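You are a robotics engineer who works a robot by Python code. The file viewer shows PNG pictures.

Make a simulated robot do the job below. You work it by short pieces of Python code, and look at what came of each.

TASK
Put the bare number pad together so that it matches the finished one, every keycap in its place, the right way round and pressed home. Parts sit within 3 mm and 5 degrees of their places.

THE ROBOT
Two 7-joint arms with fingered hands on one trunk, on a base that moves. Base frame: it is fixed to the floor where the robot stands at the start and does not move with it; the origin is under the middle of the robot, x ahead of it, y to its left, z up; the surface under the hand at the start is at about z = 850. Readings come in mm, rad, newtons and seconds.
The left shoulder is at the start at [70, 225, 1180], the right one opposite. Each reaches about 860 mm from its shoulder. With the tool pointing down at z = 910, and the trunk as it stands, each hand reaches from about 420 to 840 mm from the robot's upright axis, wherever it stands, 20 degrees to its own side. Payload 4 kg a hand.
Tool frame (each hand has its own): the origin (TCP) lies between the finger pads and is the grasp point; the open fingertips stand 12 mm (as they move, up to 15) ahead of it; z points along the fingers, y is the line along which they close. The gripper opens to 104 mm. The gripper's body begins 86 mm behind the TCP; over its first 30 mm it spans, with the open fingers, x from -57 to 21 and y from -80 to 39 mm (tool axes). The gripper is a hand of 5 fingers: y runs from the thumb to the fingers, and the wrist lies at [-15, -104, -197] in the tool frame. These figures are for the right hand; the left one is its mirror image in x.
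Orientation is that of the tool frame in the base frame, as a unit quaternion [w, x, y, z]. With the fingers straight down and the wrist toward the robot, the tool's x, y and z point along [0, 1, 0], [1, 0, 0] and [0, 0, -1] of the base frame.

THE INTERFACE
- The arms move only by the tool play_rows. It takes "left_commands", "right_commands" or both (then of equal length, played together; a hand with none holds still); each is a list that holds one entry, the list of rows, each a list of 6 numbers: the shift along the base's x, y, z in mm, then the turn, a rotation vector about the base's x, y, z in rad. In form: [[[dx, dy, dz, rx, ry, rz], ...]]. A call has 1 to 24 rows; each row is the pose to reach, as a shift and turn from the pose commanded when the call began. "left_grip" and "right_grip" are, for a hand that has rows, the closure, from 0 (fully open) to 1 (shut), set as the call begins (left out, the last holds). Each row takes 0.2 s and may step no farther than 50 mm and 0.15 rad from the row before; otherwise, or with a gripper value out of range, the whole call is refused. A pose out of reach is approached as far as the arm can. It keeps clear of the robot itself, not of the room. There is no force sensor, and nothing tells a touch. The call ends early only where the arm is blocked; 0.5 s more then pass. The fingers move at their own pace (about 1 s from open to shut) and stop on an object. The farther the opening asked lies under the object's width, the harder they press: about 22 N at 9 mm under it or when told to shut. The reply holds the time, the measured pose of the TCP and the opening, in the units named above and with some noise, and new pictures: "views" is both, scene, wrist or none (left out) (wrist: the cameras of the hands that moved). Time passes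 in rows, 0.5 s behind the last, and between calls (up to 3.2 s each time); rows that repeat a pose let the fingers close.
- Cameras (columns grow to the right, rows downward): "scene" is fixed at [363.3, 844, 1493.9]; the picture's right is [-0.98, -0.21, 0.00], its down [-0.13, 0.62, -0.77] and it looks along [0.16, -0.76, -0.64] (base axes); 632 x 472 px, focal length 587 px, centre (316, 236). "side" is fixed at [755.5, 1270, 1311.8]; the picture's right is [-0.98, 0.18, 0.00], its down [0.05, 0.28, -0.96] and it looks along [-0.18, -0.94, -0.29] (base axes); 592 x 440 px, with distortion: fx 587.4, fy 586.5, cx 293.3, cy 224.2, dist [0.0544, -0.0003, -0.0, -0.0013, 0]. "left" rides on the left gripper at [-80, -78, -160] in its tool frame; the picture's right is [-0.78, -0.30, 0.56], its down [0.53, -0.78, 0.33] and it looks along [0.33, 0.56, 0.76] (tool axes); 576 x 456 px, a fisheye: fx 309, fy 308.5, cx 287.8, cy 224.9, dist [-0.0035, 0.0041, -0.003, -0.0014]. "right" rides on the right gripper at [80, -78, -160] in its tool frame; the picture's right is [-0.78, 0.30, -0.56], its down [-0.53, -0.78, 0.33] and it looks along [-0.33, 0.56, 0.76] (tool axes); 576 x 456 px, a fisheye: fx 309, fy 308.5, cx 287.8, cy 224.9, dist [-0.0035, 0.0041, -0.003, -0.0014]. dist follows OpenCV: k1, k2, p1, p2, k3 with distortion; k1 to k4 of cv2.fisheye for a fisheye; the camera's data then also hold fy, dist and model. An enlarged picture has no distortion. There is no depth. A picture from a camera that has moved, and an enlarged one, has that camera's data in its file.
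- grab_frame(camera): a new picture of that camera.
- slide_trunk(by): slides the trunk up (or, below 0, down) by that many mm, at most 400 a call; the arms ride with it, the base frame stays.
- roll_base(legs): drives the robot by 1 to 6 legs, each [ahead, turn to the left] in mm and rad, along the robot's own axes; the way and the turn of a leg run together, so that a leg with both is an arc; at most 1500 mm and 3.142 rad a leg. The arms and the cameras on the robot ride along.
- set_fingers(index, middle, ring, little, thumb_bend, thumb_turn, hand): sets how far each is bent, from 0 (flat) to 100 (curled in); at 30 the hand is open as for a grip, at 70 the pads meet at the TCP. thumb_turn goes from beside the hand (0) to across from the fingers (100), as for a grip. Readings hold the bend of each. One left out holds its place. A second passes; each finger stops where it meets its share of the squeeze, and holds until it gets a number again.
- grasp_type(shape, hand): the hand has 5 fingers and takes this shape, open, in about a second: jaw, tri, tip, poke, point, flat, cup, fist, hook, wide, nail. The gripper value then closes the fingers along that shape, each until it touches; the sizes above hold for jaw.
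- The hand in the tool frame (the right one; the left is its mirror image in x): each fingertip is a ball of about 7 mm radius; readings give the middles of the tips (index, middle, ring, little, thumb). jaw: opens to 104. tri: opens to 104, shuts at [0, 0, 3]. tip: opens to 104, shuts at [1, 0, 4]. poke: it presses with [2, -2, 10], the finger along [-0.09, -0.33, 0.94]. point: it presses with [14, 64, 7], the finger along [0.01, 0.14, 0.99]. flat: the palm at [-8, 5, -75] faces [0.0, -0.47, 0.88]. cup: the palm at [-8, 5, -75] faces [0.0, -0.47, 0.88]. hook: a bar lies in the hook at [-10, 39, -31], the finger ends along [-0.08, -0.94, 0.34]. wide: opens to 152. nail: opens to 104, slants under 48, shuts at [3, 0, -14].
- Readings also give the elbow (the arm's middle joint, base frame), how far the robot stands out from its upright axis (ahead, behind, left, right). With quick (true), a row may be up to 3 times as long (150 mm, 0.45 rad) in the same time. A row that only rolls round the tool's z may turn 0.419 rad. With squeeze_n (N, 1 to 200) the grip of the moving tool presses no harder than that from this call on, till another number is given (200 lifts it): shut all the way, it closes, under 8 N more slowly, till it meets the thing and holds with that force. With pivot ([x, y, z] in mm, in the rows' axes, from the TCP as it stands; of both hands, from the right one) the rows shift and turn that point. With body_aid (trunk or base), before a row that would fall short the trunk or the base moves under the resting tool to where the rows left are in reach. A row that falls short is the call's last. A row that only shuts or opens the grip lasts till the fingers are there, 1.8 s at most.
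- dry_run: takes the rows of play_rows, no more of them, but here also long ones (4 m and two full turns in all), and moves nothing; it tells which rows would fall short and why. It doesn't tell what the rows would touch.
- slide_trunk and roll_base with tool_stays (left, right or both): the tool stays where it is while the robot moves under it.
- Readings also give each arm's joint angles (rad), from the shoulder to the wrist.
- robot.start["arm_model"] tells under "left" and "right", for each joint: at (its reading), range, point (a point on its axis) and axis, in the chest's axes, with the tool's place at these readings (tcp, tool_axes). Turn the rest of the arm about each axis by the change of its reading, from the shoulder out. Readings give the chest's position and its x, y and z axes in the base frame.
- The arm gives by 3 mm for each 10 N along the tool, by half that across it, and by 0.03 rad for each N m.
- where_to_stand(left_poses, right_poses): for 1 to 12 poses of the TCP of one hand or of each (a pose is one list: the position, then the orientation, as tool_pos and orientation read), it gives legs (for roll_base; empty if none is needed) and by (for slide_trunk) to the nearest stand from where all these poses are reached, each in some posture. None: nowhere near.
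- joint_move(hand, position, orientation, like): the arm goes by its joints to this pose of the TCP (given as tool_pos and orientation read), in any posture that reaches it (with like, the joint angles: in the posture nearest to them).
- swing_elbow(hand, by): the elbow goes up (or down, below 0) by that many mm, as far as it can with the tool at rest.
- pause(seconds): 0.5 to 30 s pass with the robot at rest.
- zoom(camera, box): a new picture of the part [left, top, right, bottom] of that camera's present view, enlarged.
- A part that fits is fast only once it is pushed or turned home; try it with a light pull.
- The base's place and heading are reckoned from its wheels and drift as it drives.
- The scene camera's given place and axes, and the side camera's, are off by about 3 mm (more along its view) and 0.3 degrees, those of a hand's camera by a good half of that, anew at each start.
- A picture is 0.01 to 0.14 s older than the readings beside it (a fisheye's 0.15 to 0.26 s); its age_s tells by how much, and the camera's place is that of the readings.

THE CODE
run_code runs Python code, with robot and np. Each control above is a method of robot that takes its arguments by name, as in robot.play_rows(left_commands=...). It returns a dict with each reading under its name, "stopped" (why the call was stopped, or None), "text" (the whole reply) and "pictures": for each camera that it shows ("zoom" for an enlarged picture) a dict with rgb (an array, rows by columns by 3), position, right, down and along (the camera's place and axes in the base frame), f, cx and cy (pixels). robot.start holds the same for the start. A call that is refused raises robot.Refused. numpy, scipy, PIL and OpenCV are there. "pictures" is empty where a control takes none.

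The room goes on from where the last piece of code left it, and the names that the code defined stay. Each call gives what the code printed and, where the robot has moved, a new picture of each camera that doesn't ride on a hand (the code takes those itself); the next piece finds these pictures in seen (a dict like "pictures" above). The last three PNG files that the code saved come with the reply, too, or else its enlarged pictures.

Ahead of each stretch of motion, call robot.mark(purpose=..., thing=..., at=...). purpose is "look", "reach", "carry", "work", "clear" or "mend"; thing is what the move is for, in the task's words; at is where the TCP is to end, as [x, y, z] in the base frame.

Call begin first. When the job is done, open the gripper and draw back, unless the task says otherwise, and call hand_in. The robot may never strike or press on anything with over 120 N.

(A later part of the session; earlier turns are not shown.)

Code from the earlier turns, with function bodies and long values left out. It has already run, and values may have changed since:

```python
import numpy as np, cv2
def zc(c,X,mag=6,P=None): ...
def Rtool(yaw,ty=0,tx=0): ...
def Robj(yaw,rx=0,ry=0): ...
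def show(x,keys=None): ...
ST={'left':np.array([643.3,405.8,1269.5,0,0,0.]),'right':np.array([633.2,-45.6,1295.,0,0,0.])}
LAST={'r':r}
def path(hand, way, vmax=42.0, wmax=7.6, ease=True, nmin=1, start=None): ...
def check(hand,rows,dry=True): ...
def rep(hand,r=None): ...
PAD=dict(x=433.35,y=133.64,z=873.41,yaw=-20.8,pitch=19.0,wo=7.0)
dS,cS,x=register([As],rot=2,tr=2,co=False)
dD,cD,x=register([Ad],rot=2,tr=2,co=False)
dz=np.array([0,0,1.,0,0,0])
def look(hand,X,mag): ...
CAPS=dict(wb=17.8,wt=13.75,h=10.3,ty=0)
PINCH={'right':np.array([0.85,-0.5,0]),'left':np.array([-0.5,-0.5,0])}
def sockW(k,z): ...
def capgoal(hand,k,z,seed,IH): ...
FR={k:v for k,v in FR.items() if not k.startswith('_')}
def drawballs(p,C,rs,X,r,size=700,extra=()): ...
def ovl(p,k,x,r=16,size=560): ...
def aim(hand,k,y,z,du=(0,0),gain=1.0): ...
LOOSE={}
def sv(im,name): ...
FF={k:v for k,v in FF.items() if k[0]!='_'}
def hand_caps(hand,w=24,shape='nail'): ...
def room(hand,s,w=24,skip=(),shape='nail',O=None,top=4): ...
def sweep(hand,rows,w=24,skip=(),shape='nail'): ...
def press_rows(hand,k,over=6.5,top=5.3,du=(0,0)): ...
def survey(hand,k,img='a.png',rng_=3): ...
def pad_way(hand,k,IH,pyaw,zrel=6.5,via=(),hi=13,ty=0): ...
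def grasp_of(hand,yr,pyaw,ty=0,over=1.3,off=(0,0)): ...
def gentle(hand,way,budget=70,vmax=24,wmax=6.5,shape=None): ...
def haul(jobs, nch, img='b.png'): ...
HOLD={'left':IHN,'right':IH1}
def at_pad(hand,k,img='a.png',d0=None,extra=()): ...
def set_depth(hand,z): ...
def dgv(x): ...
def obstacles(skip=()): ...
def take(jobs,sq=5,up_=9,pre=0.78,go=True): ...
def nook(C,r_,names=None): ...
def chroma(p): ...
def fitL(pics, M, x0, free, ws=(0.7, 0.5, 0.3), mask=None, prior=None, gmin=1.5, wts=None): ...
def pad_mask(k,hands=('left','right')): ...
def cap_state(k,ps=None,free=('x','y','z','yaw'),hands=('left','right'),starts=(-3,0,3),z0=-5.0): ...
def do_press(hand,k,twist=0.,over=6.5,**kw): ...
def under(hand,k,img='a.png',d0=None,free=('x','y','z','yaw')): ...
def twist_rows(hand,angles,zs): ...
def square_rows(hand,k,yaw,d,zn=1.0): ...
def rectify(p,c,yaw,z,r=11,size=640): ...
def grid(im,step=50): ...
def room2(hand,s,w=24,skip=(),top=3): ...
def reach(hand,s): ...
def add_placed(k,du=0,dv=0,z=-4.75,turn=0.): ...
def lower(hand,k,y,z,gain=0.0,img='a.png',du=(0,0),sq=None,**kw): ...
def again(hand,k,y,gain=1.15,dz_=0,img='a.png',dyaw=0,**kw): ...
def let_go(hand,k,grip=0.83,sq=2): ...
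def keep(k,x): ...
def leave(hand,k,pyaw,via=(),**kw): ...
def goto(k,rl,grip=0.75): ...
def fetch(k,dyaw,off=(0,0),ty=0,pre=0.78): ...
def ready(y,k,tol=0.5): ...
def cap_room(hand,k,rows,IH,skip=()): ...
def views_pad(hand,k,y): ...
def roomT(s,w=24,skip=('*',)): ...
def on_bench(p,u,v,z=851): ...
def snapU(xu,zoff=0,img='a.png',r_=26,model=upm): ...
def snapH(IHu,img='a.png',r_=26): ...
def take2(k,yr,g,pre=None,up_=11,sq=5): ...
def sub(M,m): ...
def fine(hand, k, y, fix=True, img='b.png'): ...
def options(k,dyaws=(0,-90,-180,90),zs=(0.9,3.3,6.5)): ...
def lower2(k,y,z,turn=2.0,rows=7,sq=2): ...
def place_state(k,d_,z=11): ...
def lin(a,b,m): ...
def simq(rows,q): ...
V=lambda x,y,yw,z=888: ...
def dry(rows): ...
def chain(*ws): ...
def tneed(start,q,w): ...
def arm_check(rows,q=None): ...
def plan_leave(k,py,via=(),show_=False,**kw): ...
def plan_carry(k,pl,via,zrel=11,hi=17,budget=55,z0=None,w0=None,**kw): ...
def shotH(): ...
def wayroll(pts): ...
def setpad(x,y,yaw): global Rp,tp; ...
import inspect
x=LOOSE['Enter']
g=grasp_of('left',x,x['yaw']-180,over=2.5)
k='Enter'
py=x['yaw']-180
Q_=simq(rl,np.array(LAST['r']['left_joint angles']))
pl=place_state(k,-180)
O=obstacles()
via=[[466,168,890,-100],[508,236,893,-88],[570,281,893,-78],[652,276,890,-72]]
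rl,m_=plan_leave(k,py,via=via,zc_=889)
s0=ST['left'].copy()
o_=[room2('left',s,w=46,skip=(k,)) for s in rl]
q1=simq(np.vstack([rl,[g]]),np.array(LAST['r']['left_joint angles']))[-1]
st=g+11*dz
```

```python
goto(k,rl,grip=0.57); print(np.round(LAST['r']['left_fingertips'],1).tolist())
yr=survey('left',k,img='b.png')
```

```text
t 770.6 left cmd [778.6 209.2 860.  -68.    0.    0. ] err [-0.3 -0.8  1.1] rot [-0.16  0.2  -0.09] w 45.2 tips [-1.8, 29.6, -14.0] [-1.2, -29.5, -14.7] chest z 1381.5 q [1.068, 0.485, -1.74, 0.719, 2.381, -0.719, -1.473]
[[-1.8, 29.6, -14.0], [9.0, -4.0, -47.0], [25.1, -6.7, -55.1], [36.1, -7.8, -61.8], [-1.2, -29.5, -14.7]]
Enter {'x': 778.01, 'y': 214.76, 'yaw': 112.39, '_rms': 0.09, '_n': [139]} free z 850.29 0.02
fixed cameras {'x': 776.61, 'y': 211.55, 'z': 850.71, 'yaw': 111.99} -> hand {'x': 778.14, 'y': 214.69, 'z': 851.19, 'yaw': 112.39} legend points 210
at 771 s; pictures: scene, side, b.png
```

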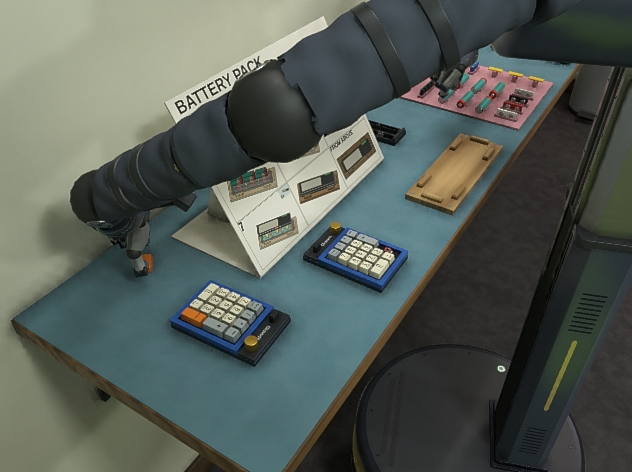

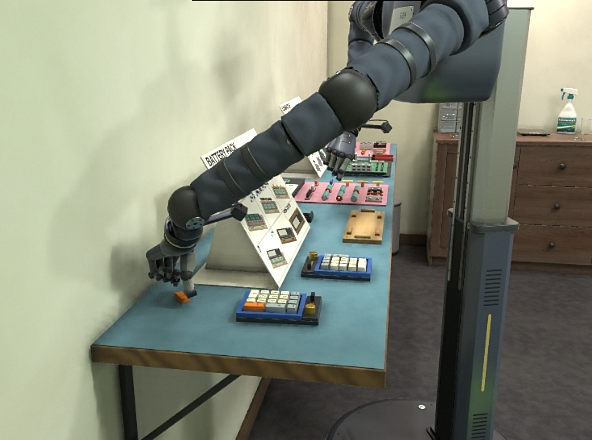

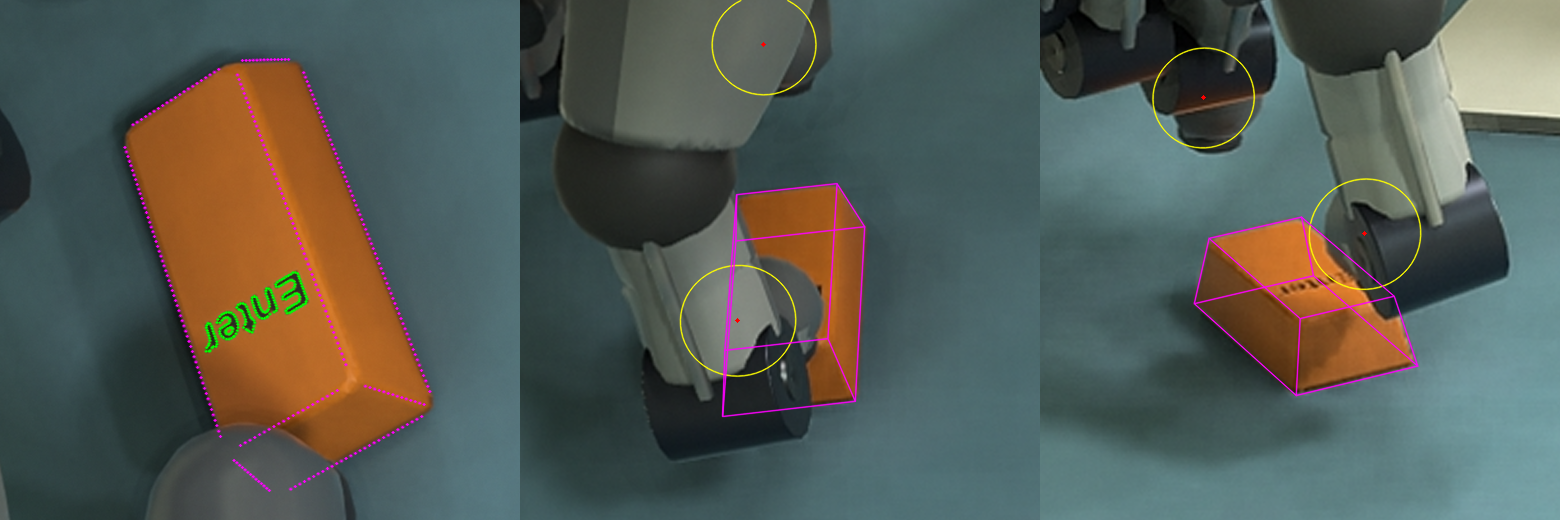

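```python
print(show(FF,['x','y','z','yaw']),show(FR,['x','y','z','yaw']))
def fin_pose(k_,z=-4.75):
    t=sockW(k_,PAD['z']+z); q=Robj(FR['yaw']).T@(t-[FR['x'],FR['y'],0]); t2=Robj(FF['yaw'])@q+[FF['x'],FF['y'],0]
    return dict(x=t2[0],y=t2[1],z=t[2],yaw=FF['yaw'],rx=0,ry=0)
yF=fin_pose('Enter'); X=np.array([yF['x'],yF['y'],yF['z']+6]); pS=cS(zc('scene',X,6)); pD=cD(zc('side',X,6))
sv(np.hstack([ovl(pS,'Enter',yF,28,520),drawballs(pS,[],[],X,28,size=520),ovl(pD,'Enter',yF,28,520)]),'a.png')
x_,_=cap_state('+',z0=-4.6)
```

```text
{'x': 615.28, 'y': 302.32, 'z': 861.42, 'yaw': 162.74} {'x': 434.61, 'y': 132.94, 'z': 861.42, 'yaw': -20.16}
+ turn 0.6 [np.float64(0.6), np.float64(0.6), np.float64(0.6)] uvz [ 0.5   0.13 -4.98] tilt 0 0 [214, 126] 0.094
at 771 s; pictures: a.png
```

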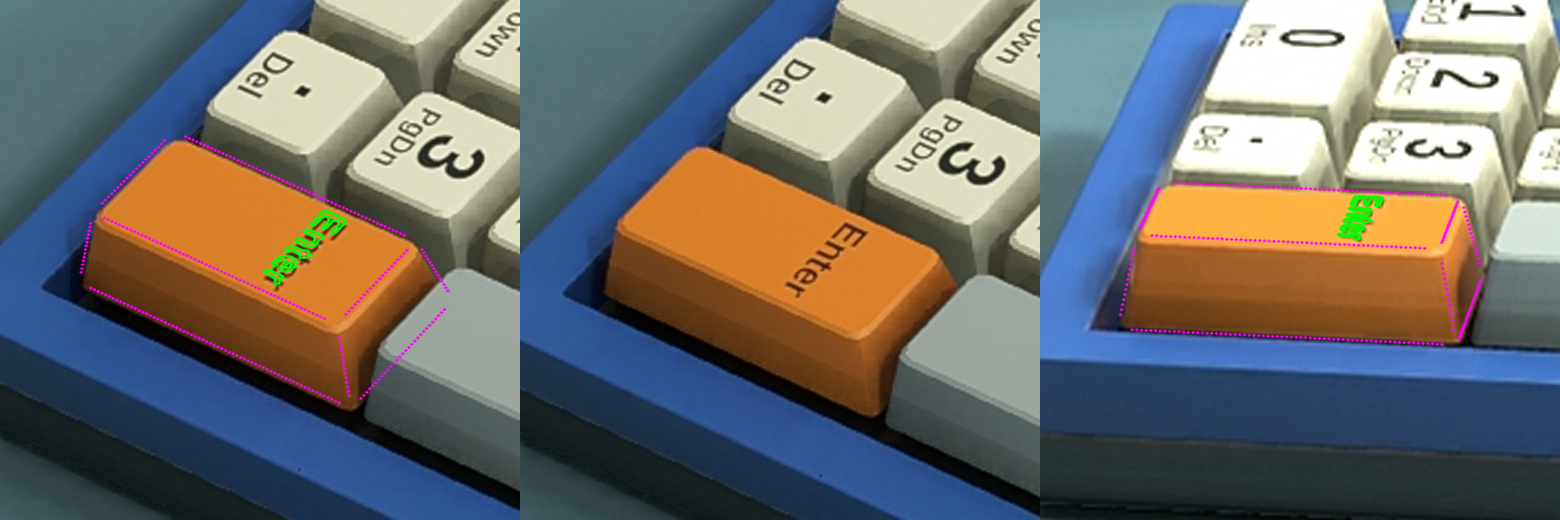

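```python
py=yr['yaw']-180; g=grasp_of('left',yr,py,over=2.5); g[:3]+=Rtool(py)@(PINCH['left']-np.array([-2.4,-0.4,0])); print(g.round(2), room2('left',g,w=46,skip=(k,)))
g=take2(k,yr,g); print(np.round(LAST['r']['left_fingertips'],1).tolist())
```

```text
[779.49 212.56 841.2  -67.61   0.     0.  ] [(25.8, 'wall'), (38.4, 'plate'), (54.8, 'sign')]
t 771.5 left cmd [779.5 212.6 841.2 -67.6   0.    0. ] err [ 0.2 -2.   2.5] rot [-0.11 -0.02  0.09] w 44.3 tips [-0.9, 28.9, -13.6] [-1.2, -29.5, -14.7] chest z 1381.6 q [1.021, 0.428, -1.691, 0.592, 2.396, -0.754, -1.546]
t 772.6 left cmd [779.5 212.6 841.2 -67.6   0.    0. ] err [ 0.4 -2.8  1.3] rot [-0.25  0.07  0.09] w 32.6 tips [-2.0, 22.0, -13.7] [-0.7, -26.1, -14.8] chest z 1381.5 q [1.019, 0.431, -1.691, 0.599, 2.395, -0.75, -1.545]
gripped 40 {'x': 777.27, 'y': 216.8, 'z': 849.69, 'yaw': 112.65, 'rx': 0.89, 'ry': -0.22, '_rms': 0.02, '_n': [378]} [-2.41 -2.69 -6.5 ]
t 773.5 left cmd [779.5 212.6 852.2 -67.6   0.    0. ] err [ 0.3 -0.3  1.1] rot [-0.11 -0.02  0.21] w 31.3 tips [-2.0, 22.0, -13.7] [-2.3, -25.1, -15.3] chest z 1381.5 q [1.042, 0.466, -1.707, 0.668, 2.372, -0.733, -1.496]
held 39 {'x': 777.29, 'y': 215.73, 'z': 860.1, 'yaw': 112.99, 'rx': 0.75, 'ry': 0.66, '_rms': 0.03, '_n': [376]} [-2.8  -1.69 -5.91] w 31.3
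[-2.63 -1.52 -5.6 ]
[[-2.0, 22.0, -13.7], [7.3, -4.0, -55.9], [24.5, -6.1, -62.8], [35.9, -6.8, -68.5], [-2.3, -25.1, -15.3]]
at 774 s; pictures: scene, side, a.png
```

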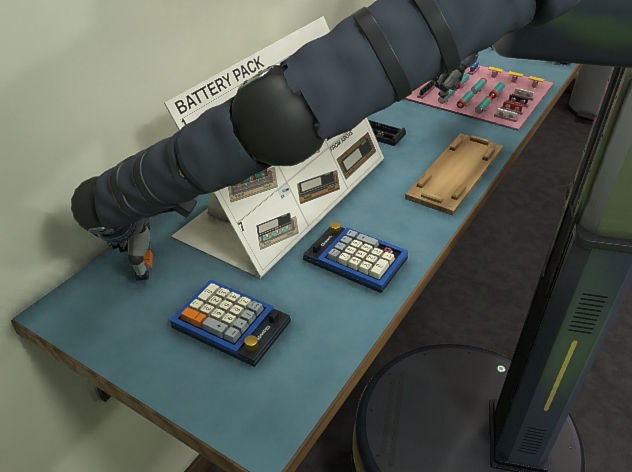

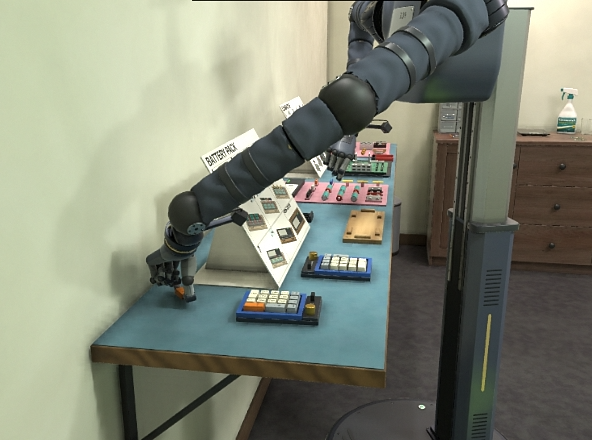

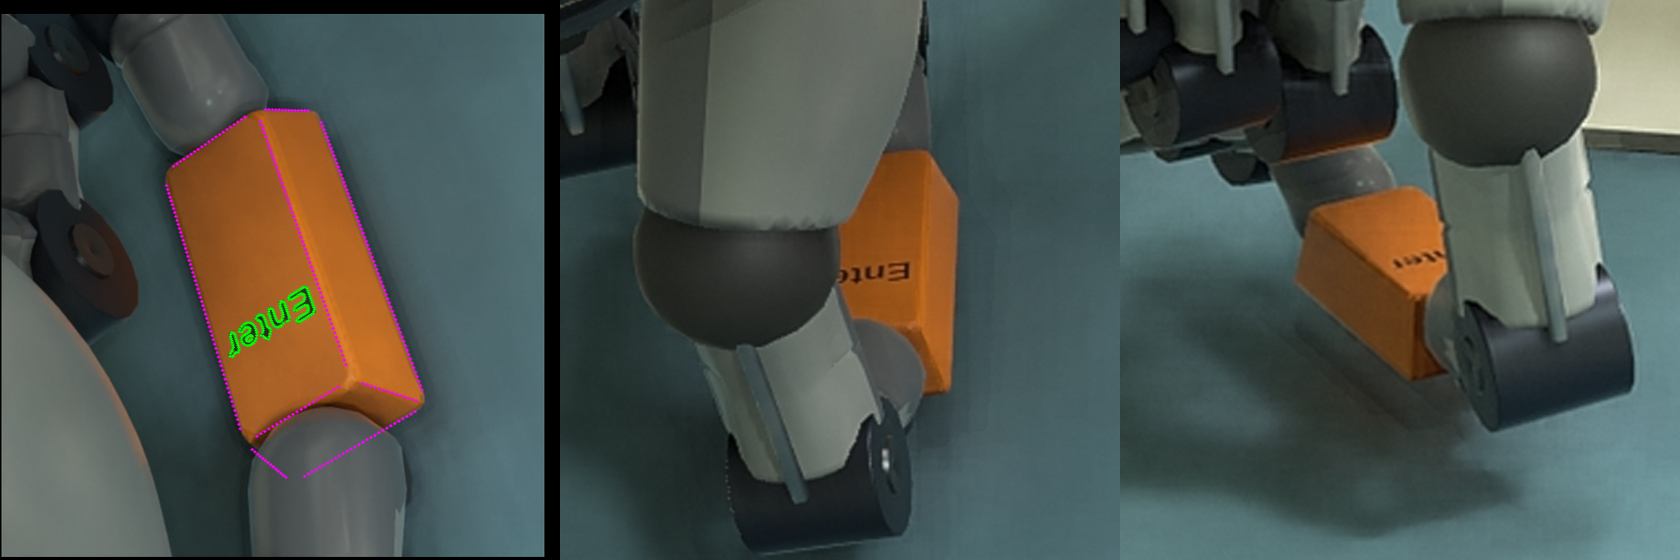

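```python
set_depth('left',-6.0); q1=np.array(LAST['r']['left_joint angles']); st=ST['left'].copy()
pl=capgoal('left',k,PAD['z']+11,[-200,0,0],HOLD['left']); print(pl)
for ys in ((-70,-74,-85,-120,-165),(-72,-80,-100,-135,-172),(-74,-88,-110,-145,-178)):
    via=[[715,240,866,ys[0]],[655,268,879,ys[1]],[565,270,881,ys[2]],[485,215,882,ys[3]],[428,152,882,ys[4]]]
    w=pad_way('left',k,HOLD['left'],-200,via=via,zrel=11,hi=17); w[0][2]=854
    rr=path('left',w,vmax=14,wmax=3.5,ease=False)
    print(ys,tneed(st,q1,w)); print('   ',sweep('left',rr,w=33,skip=(k,)),min(room('left',s,33,top=0)['sign'] for s in rr),cap_room('left',k,rr,HOLD['left']),arm_check(rr))
```

```text
[ 394.14136972  111.77872758  876.41968271 -200.79269511    0.           -0.        ]
(-70, -74, -85, -120, -165) (np.float64(6.9), array([601., 528., 412.]), np.float64(0.54), np.float64(0.39), array([ 1.17,  0.33, -2.17,  1.8 ,  1.62, -1.22, -2.03]))
    [(4.6, 'seated +', 49), (6.1, 'fin keys', 8), (9.4, 'seated 6', 48), (9.9, 'fin dongle', 18)] 13.491596821891445 [(5.2, 'seated +', 49), (5.4, 'seated .', 49), (5.4, 'seated 3', 49), (5.5, 'seated 6', 49)] ('arm-sign', 96, 'min q6', np.float64(0.54), 'end', array([ 1.17,  0.33, -2.17,  1.8 ,  1.62, -1.22, -2.03]))
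(-72, -80, -100, -135, -172) (np.float64(6.1), array([556., 426., 368.]), np.float64(0.63), np.float64(0.42), array([ 1.14,  0.34, -2.15,  1.8 ,  1.6 , -1.25, -2.03]))
    [(4.6, 'seated +', 45), (6.4, 'fin keys', 9), (9.4, 'seated 6', 45), (10.1, 'pad keys', 45)] 13.4343357231058 [(5.2, 'seated +', 45), (5.4, 'seated .', 45), (5.4, 'seated 3', 45), (5.5, 'seated 6', 45)] ('arm-sign', 94, 'min q6', np.float64(0.63), 'end', array([ 1.14,  0.34, -2.15,  1.8 ,  1.6 , -1.25, -2.03]))
(-74, -88, -110, -145, -178) (np.float64(5.9), array([509., 335., 352.]), np.float64(0.66), np.float64(0.44), array([ 1.13,  0.35, -2.13,  1.8 ,  1.59, -1.26, -2.03]))
    [(4.6, 'seated +', 42), (6.5, 'fin keys', 9), (9.2, 'seated 6', 42), (10.1, 'pad keys', 42)] 12.281890120686938 [(5.2, 'seated +', 42), (5.4, 'seated .', 42), (5.4, 'seated 3', 42), (5.5, 'seated 6', 42)] ('arm-sign', 90, 'min q6', np.float64(0.66), 'end', array([ 1.13,  0.35, -2.13,  1.8 ,  1.59, -1.26, -2.03]))
at 774 s; pictures: none, as the robot has not moved
```

```python
ys=(-72,-80,-102,-137,-173)
via=[[715,240,868,ys[0]],[655,269,881,ys[1]],[565,272,882,ys[2]],[485,215,883,ys[3]],[428,152,882,ys[4]]]
w=pad_way('left',k,HOLD['left'],-200,via=via,zrel=11,hi=17); w[0][2]=854
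r,n_=gentle('left',w,budget=45,vmax=18,wmax=5.0)
print(check('left',r,dry=False),dry(r[np.round(np.linspace(0,len(r)-1,24)).astype(int)]),arm_check(r))
print(sweep('left',r,w=33,skip=(k,)),min(room('left',s,33,top=0)['sign'] for s in r),cap_room('left',k,r,HOLD['left']))
print(np.round(r[::3,:4],1)); print([room2('left',s,w=33,skip=(k,),top=1) for s in r[:4]])
```

```text
gentle: rows 46 in 2 calls; bias [66. 48. 42.]
rows 46 sign 24 wall 19 wrist 425..615 every row is in reach ('arm-sign', 94, 'min q6', np.float64(0.63), 'end', array([ 1.14,  0.35, -2.14,  1.8 ,  1.6 , -1.25, -2.03]))
[(4.6, 'seated +', 45), (8.4, 'fin keys', 12), (9.1, 'seated 6', 44), (10.1, 'pad keys', 45)] 14.073445616500198 [(5.2, 'seated +', 45), (5.4, 'seated .', 45), (5.4, 'seated 3', 45), (5.5, 'seated 6', 45)]
[[ 775.2  214.4  852.8  -67.8]
 [ 749.8  225.1  858.   -69.2]
 [ 723.6  236.2  865.7  -71.2]
 [ 695.9  250.6  873.1  -74.1]
 [ 666.9  266.3  879.9  -78.1]
 [ 634.2  270.2  881.4  -84. ]
 [ 600.2  271.5  881.7  -91.8]
 [ 567.2  272.   882.  -101.3]
 [ 545.8  267.5  882.3 -108.8]
 [ 515.7  245.5  882.7 -121.6]
 [ 489.5  219.3  883.  -134.6]
 [ 464.8  194.9  882.8 -148.4]
 [ 442.1  168.9  882.4 -162.9]
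 [ 422.2  144.9  881.9 -177.7]
 [ 405.9  124.5  881.4 -192.1]
 [ 396.1  112.3  876.  -200.8]]
[[(30.4, 'wall')], [(39.5, 'wall')], [(48.5, 'wall')], [(49.5, 'plate')]]
at 774 s; pictures: scene, side
```

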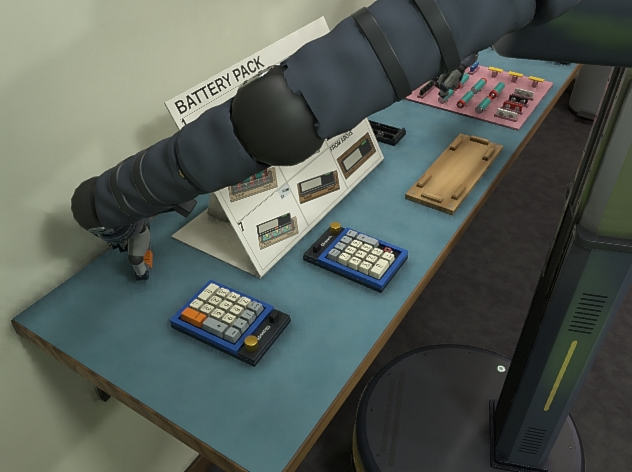

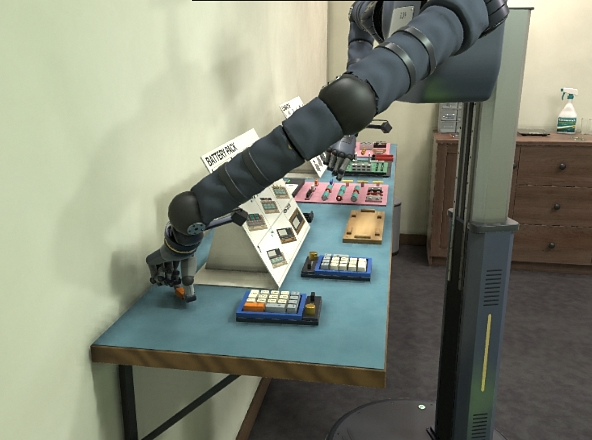

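```python
robot.mark(purpose='carry',thing='keycap Enter',at=[float(v) for v in r[-1][:3]])
src=inspect.getsource(haul).replace('def haul(','def haulL(').replace('w<5:','w<22:').replace('w<9.5 and','w<28 and').replace('[],[],X,20,','[],[],X,28,'); exec(src)
haulL({'left':(k,HOLD['left'],r)},n_); rep('left')
yb=at_pad('left',k,d0=np.r_[-2.0,-1.0,-0.2,0,0,0],img='c.png'); print('turn',round(yb['yaw']-PAD['yaw'],1))
```

```text
held 40 {'x': 561.91, 'y': 276.46, 'z': 889.36, 'yaw': 77.84, 'rx': 0.46, 'ry': 0.66, '_rms': 0.03, '_n': [368]} [-2.51 -1.37 -5.35] w 31.3
held 37 {'x': 399.56, 'y': 116.96, 'z': 883.57, 'yaw': -20.38, 'rx': 0.39, 'ry': 1.13, '_rms': 0.04, '_n': [373]} [-2.73 -1.53 -5.56] w 31.2
t 784.0 left cmd [ 396.1  112.3  876.  -200.8    0.    -0. ] err [-0.4 -2.2  1.2] rot [-0.03 -0.16  0.02] w 31.2 tips [-2.0, 22.0, -13.7] [-2.3, -25.1, -15.3] chest z 1381.8 q [1.148, 0.34, -2.152, 1.81, 1.597, -1.243, -2.021]
reg [-3.32 -0.01  0.55  6.34 -9.74 -6.29] {'s': 0, 'f': 366, 'l': 2668} 0.11
hand   37 36 {'yaw': -20.55, 'rx': 1.3, 'ry': 1.46, '_rms': 0.04, '_n': [352]} [-0.16 -1.19 11.15]
stereo [(17, 0.6, -0.2), (9, 0.6, -0.1)] [ 0.12 -1.47 10.8 ]
in hand [-2.74 -1.72 -5.58]
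turn -0.4
at 784 s; pictures: scene, side, b.png, c.png
```

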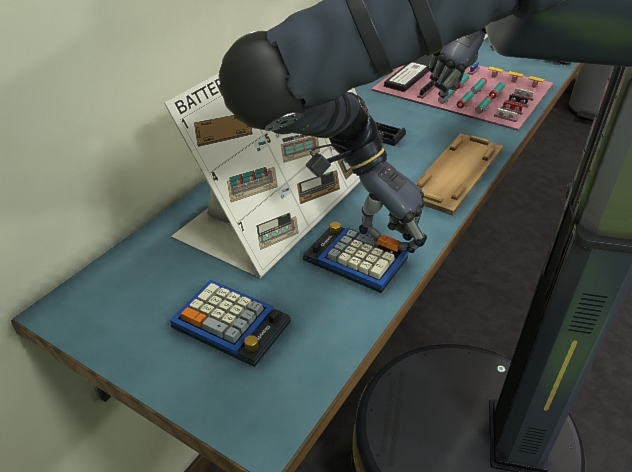

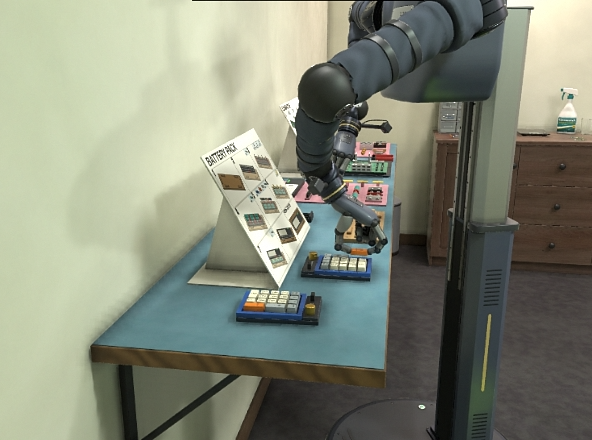

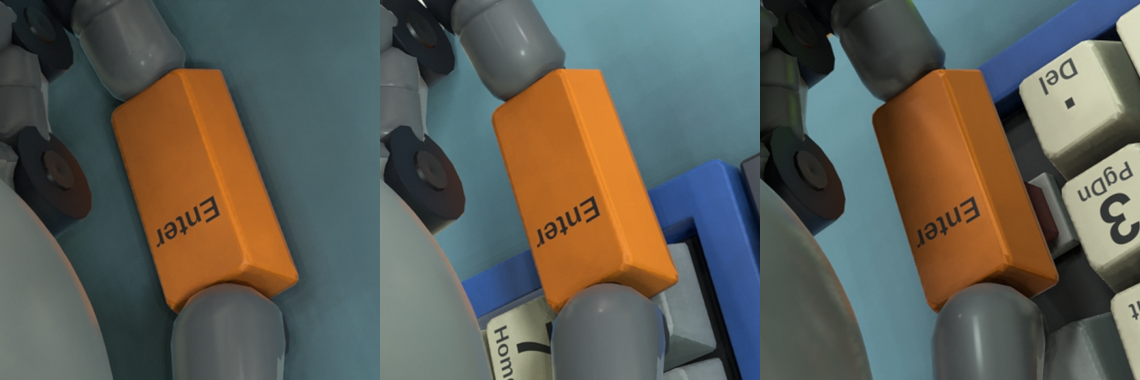

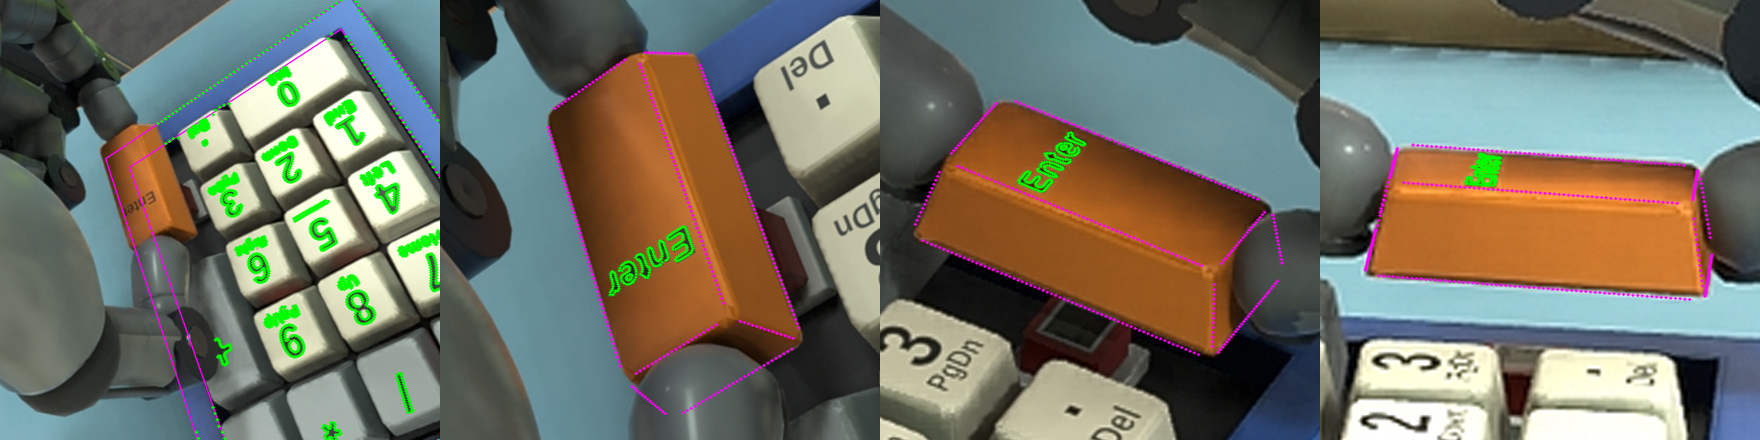

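```python
yf=fine('left',k,yb,fix=False)
for z_ in (6.4,5.8,5.2):
    g,J=aim('left',k,dict(yf,yaw=yf['yaw']-0.3),z_,gain=0); print(z_,g.round(2),sweep('left',np.array([g]),w=32,skip=(k,)), sweep('left',np.array([g]),w=38,skip=(k,))[:2])
```

```text
outline level [ 0.16 -1.49 10.8 ] -0.8 0.031 | free [ 0.12 -1.51 10.8 ] -0.4 0.8 0.4 0.015
6.4 [ 397.62  111.88  871.62 -200.08    0.     -0.  ] [(0.2, 'seated +', 0), (5.7, 'pad keys', 0), (7.1, 'seated -', 0), (7.3, 'seated 6', 0)] [(0.2, 'seated +', 0), (5.6, 'seated -', 0)]
5.8 [ 397.62  111.88  871.02 -200.08    0.     -0.  ] [(-0.4, 'seated +', 0), (5.1, 'pad keys', 0), (6.7, 'seated -', 0), (6.9, 'seated 6', 0)] [(-0.4, 'seated +', 0), (5.1, 'pad keys', 0)]
5.2 [ 397.62  111.88  870.42 -200.08    0.     -0.  ] [(-1.0, 'seated +', 0), (4.5, 'pad keys', 0), (6.2, 'seated -', 0), (6.5, 'seated 6', 0)] [(-1.0, 'seated +', 0), (4.5, 'pad keys', 0)]
at 784 s; pictures: b.png
```

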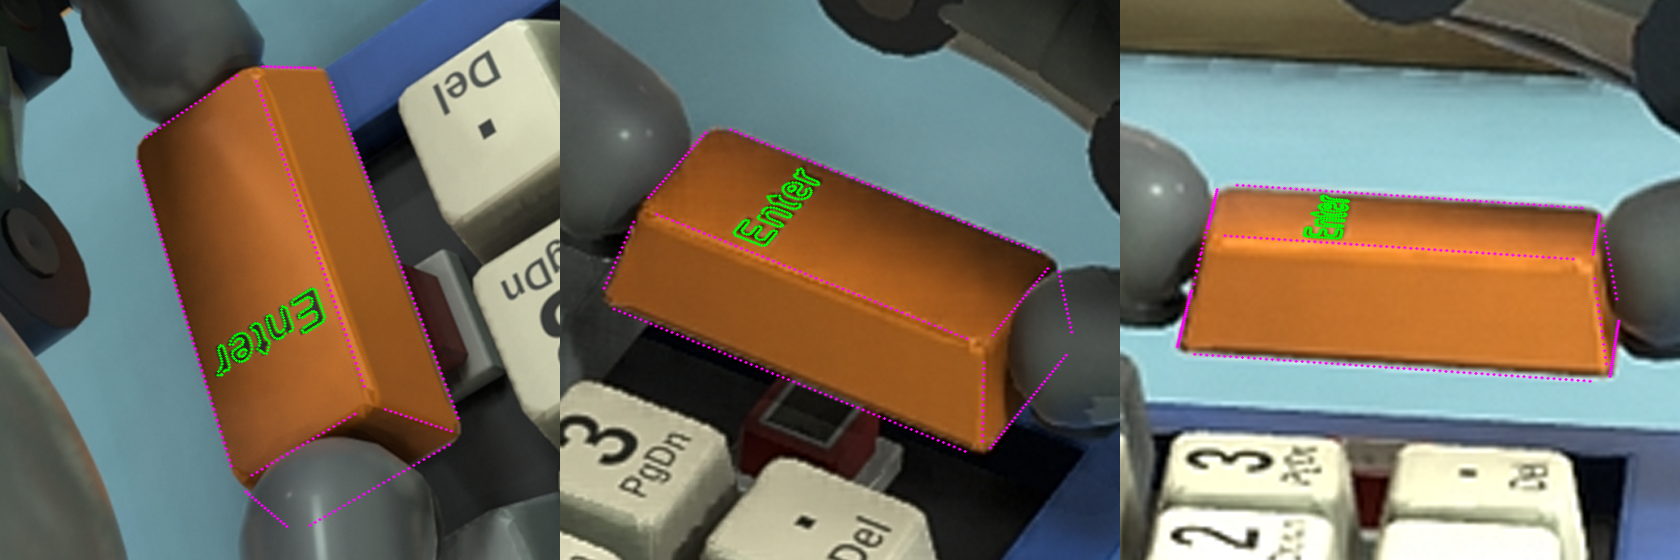

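```python
yb=lower2(k,yf,5.8,turn=0.2); yf=fine('left',k,yb,fix=False)
```

```text
move [ 1.48 -0.4  -5.    0.61  0.    0.  ]
t 786.1 left cmd [ 397.6  111.9  871.  -200.2    0.    -0. ] err [-1.1 -1.4  3.1] rot [ 0.04 -0.25 -0.18] w 30.0 tips [-2.4, 22.1, -12.5] [-2.3, -25.1, -15.3] chest z 1381.8 q [1.14, 0.339, -2.15, 1.789, 1.599, -1.237, -2.032]
reg [-2.72  0.13  0.46  6.   -9.42 -7.7 ] {'s': 4, 'f': 366, 'l': 2682} 0.108
hand   35 38 {'yaw': -20.68, 'rx': 1.91, 'ry': 0.44, '_rms': 0.03, '_n': [361]} [-0.05  1.63  5.65]
stereo [(18, 1.0, -0.2), (9, 1.0, -0.1)] [0.37 1.19 5.03]
in hand [-2.   -2.39 -4.88]
turn -0.5
outline level [0.36 1.22 5.02] -1.4 0.059 | free [0.35 1.19 5.02] -0.6 1.5 0.2 0.043
at 786 s; pictures: scene, side, a.png, b.png
```

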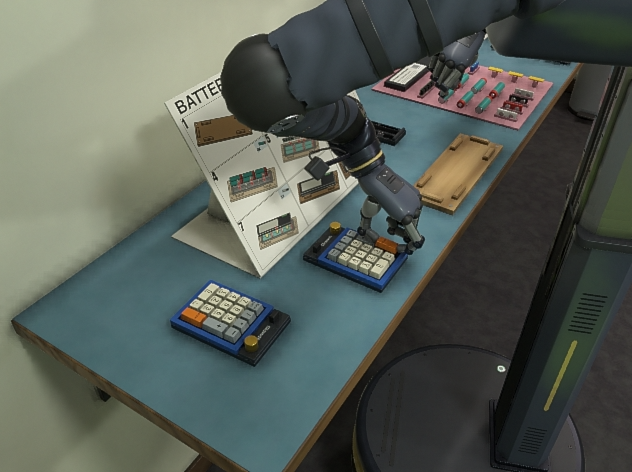

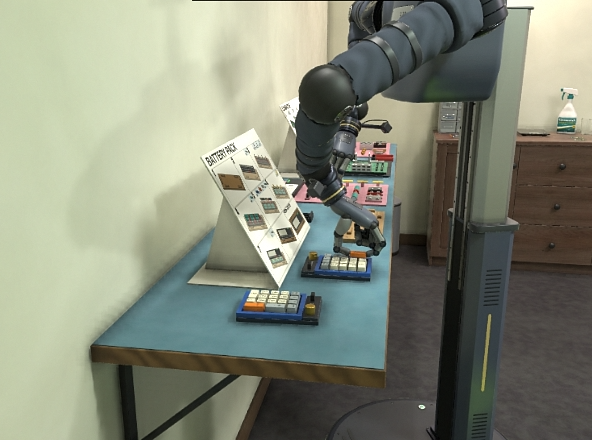

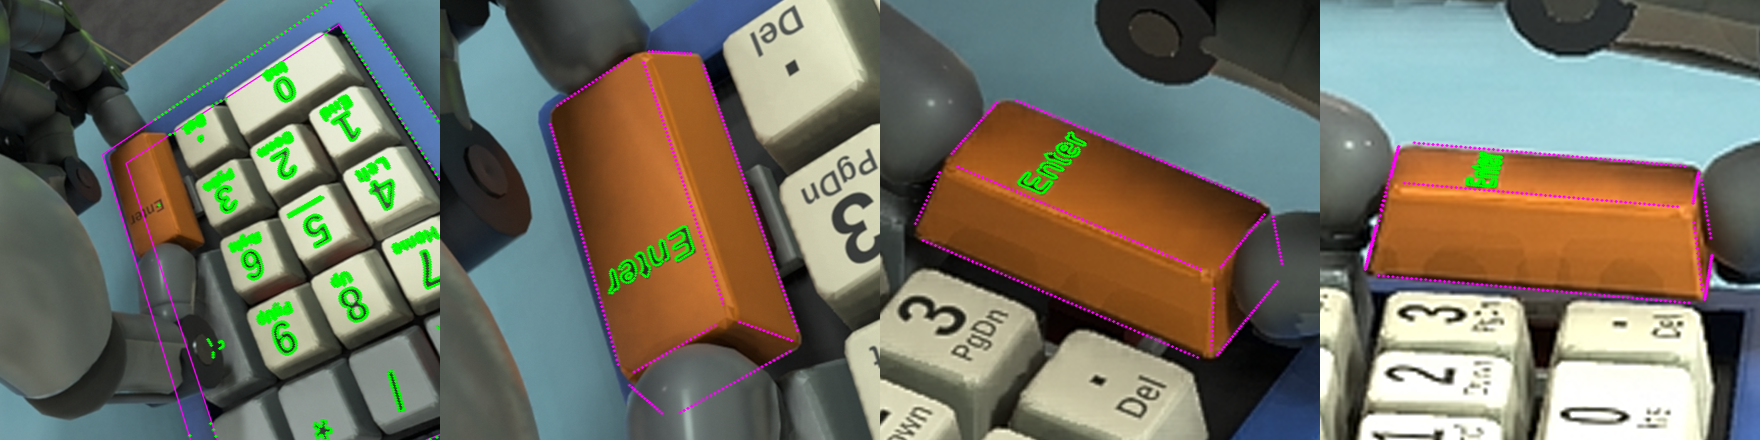

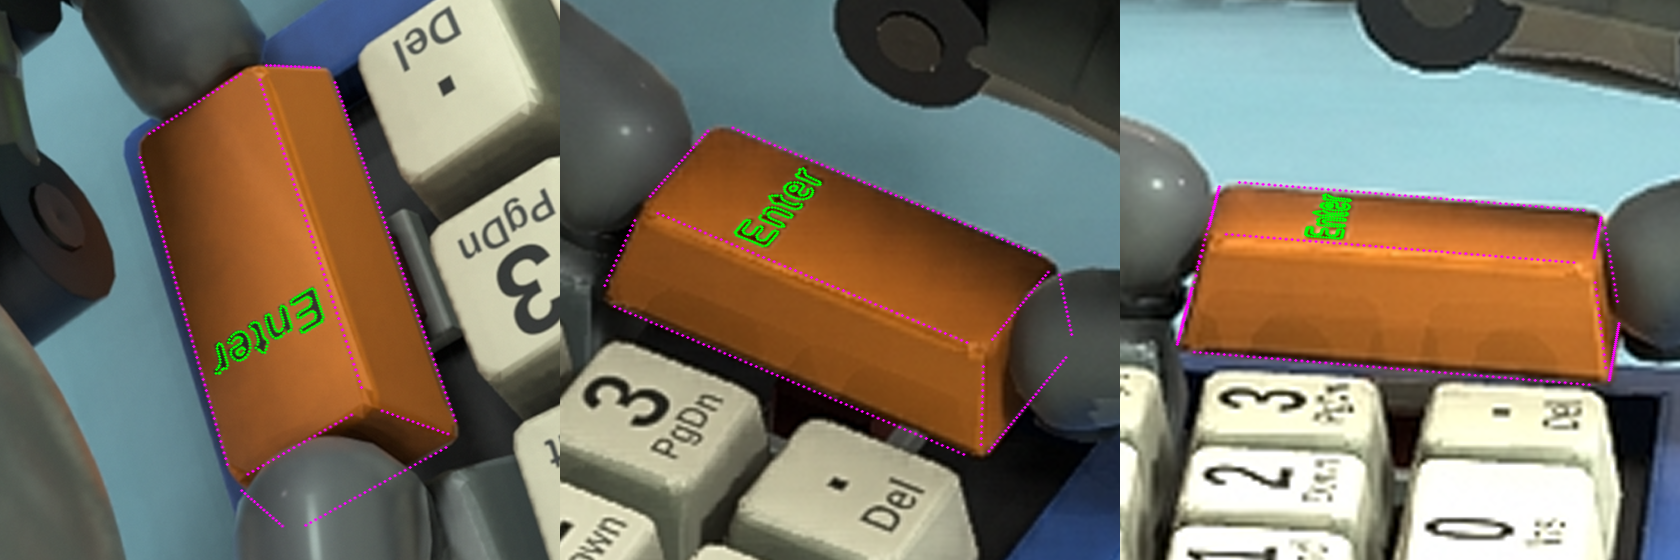

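```python
yb=again('left',k,yf,gain=0.8,dz_=0.2,dyaw=0.6); yf=fine('left',k,yb,fix=False)
```

```text
t 787.0 left cmd [ 396.8  112.4  871.2 -199.6    0.    -0. ] err [-0.6 -1.2  1.4] rot [ 0.07 -0.09 -0.21] w 30.5 tips [-2.4, 22.1, -12.5] [-2.3, -25.1, -15.3] chest z 1381.8 q [1.138, 0.344, -2.15, 1.792, 1.597, -1.234, -2.025]
reg [-2.98  0.29  0.19  5.9  -9.2  -9.06] {'s': 2, 'f': 368, 'l': 2658} 0.107
hand   37 37 {'yaw': -20.35, 'rx': 1.74, 'ry': 0.52, '_rms': 0.03, '_n': [354]} [-0.02 -0.04  4.88]
stereo [(18, 0.1, -0.3), (8, 0.1, -0.1)] [ 0.12 -0.15  4.9 ]
in hand [-1.96 -2.29 -4.82]
turn -0.2
outline level [ 0.04 -0.07  4.9 ] -0.9 0.059 | free [-0.   -0.11  4.9 ] -0.1 1.5 0.5 0.045
at 787 s; pictures: scene, side, a.png, b.png
```

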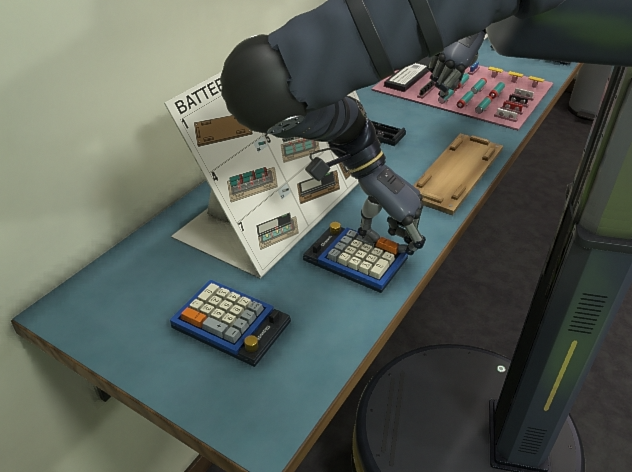

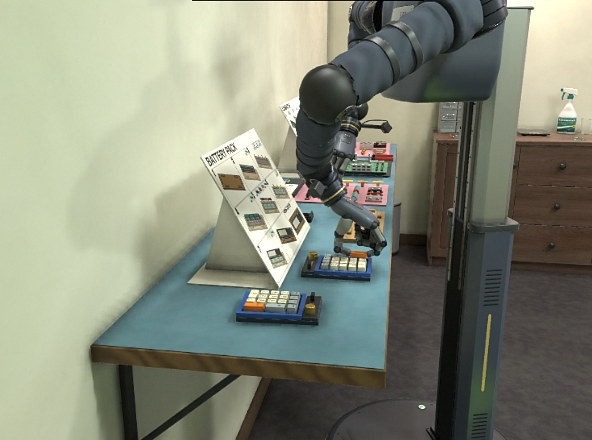

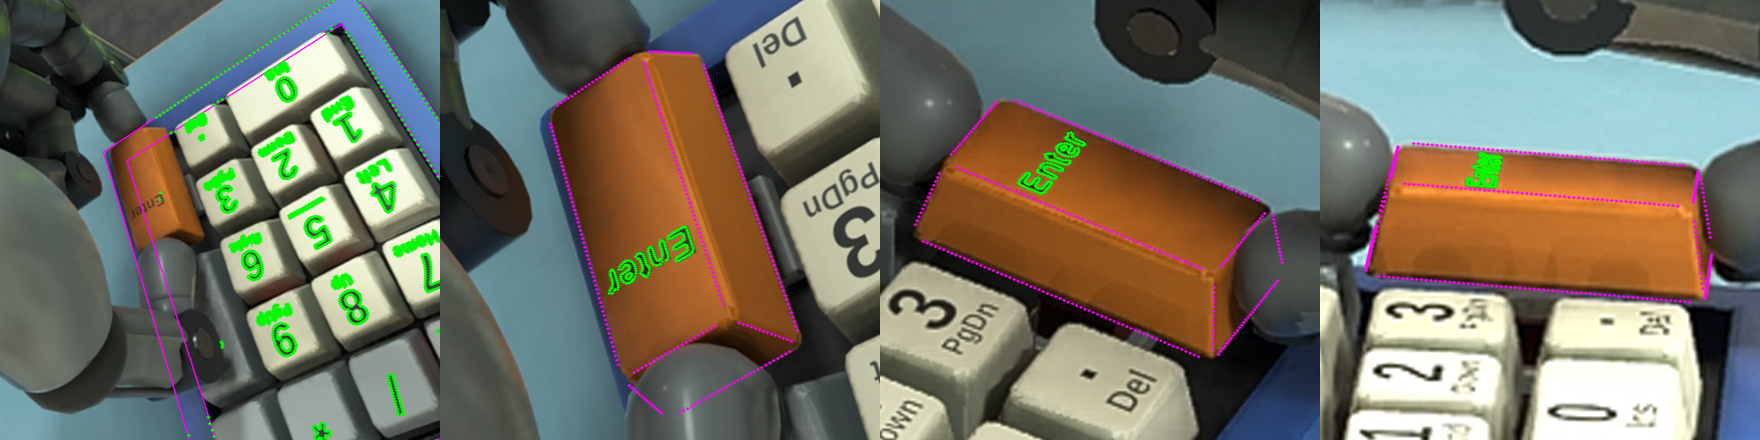

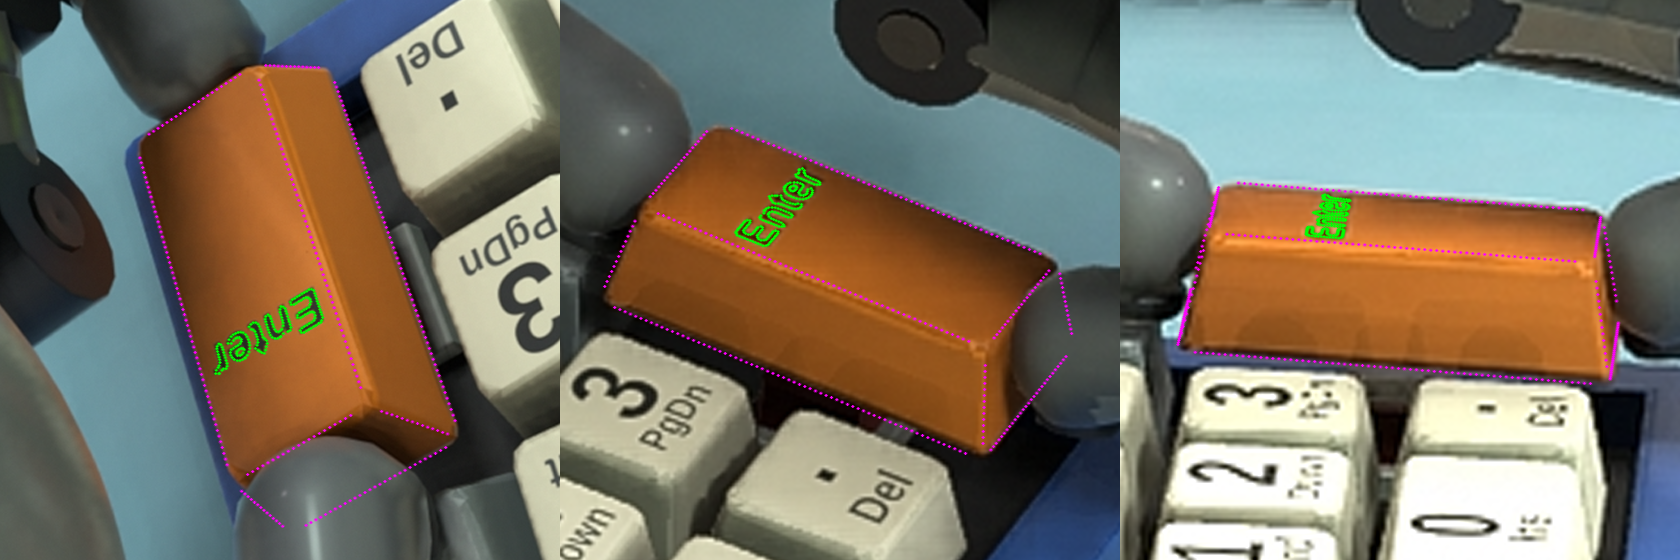

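```python
b_=let_go('left',k,grip=0.66)
```

```text
t 788.6 left cmd [ 396.8  112.4  871.2 -199.6    0.    -0. ] err [-0.6 -1.3  1.5] rot [ 0.04 -0.25 -0.21] w 36.1 tips [-2.3, 25.0, -14.7] [-2.0, -25.9, -15.2] chest z 1381.8 q [1.138, 0.344, -2.15, 1.792, 1.597, -1.234, -2.025]
reg [-2.91  0.25  0.37  2.77 -8.12 -8.7 ] {'s': 1, 'f': 464, 'l': 2690} 0.106
legend [37. 21.  8.] [ 0.5  -0.25 -5.2 ]
Enter turn 0.7 [np.float64(0.7), np.float64(0.6), np.float64(0.7), np.float64(0.7), np.float64(2.7)] uvz [ 0.22 -0.13 -5.21] tilt 0.2 1.3 [308, 300, 105] 0.057
at 789 s; pictures: scene, side, a.png
```

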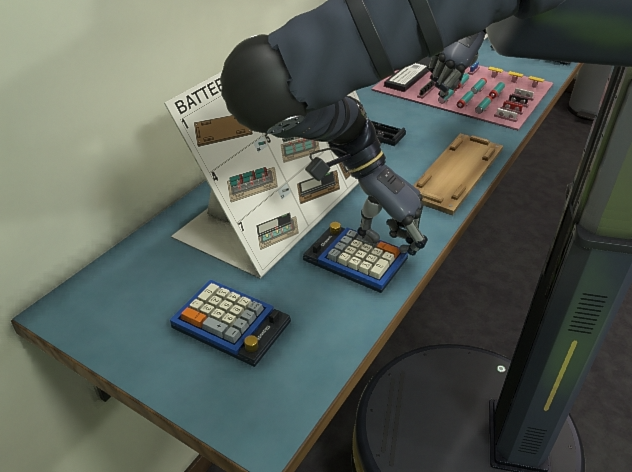

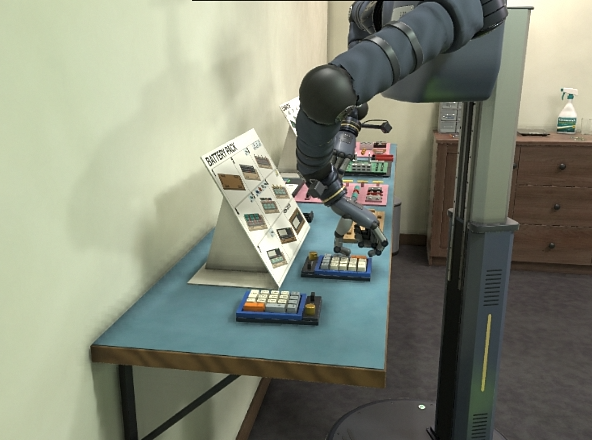

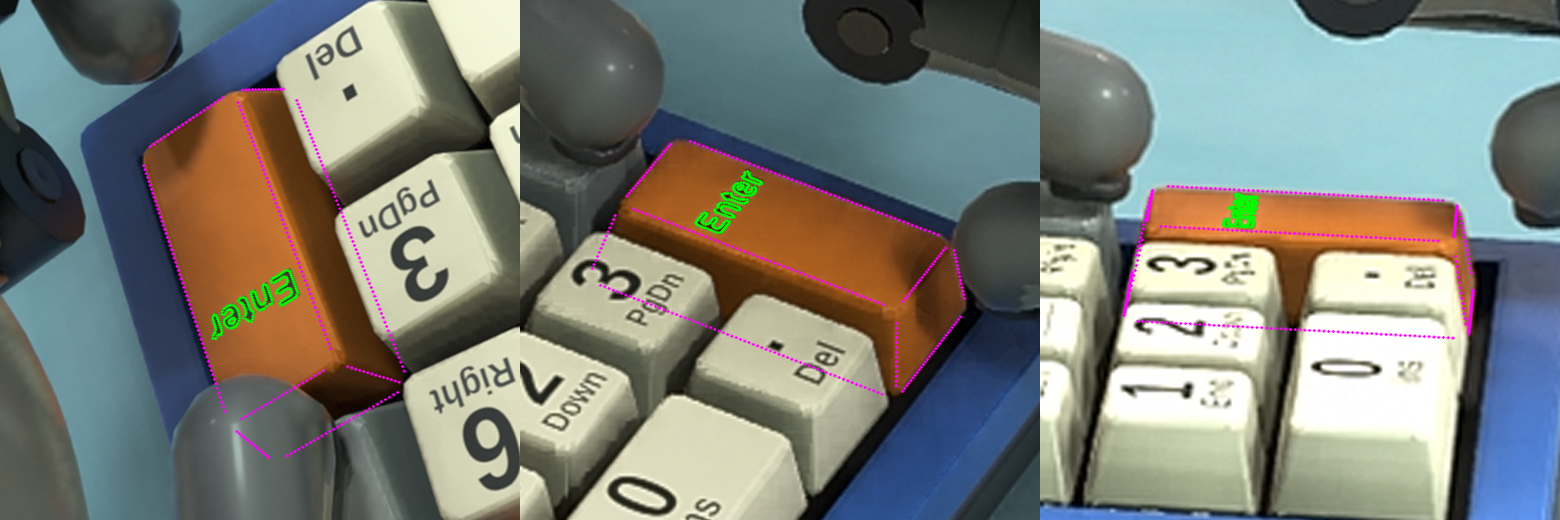

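```python
g_,up_,pr=press_rows('left',k); print(ST['left'].round(1),np.round(up_,1) if up_ is not None else None,np.round(pr,1)[:,:3].tolist())
do_press('left',k); keep(k,b_)
X=sockW(k,PAD['z']+2); sv(np.hstack([drawballs(p,[],[],X,32,size=520) for p in (look('left',X,4),cS(zc('scene',X,6)),cD(zc('side',X,6)))]),'a.png')
```

```text
[ 396.8  112.4  871.2 -199.6    0.    -0. ] [[ 396.8  112.4  872.6 -199.6    0.    -0. ]
 [ 398.   111.   874.  -199.6    0.    -0. ]] [[398.0, 111.0, 874.0], [398.0, 111.0, 874.0], [398.0, 111.0, 872.5], [398.0, 111.0, 868.4], [398.0, 111.0, 864.5], [398.0, 111.0, 864.5]]
t 792.2 left cmd [ 398.   111.   864.5 -199.6    0.    -0. ] err [-0.9 -2.1  4.7] rot [ 0.16 -0.03 -0.21] w 5.0 tips [-4.7, 8.1, -15.3] [-2.0, -8.8, -15.5] chest z 1381.9 q [1.129, 0.335, -2.147, 1.773, 1.6, -1.237, -2.033]
at 792 s; pictures: scene, side, a.png
```

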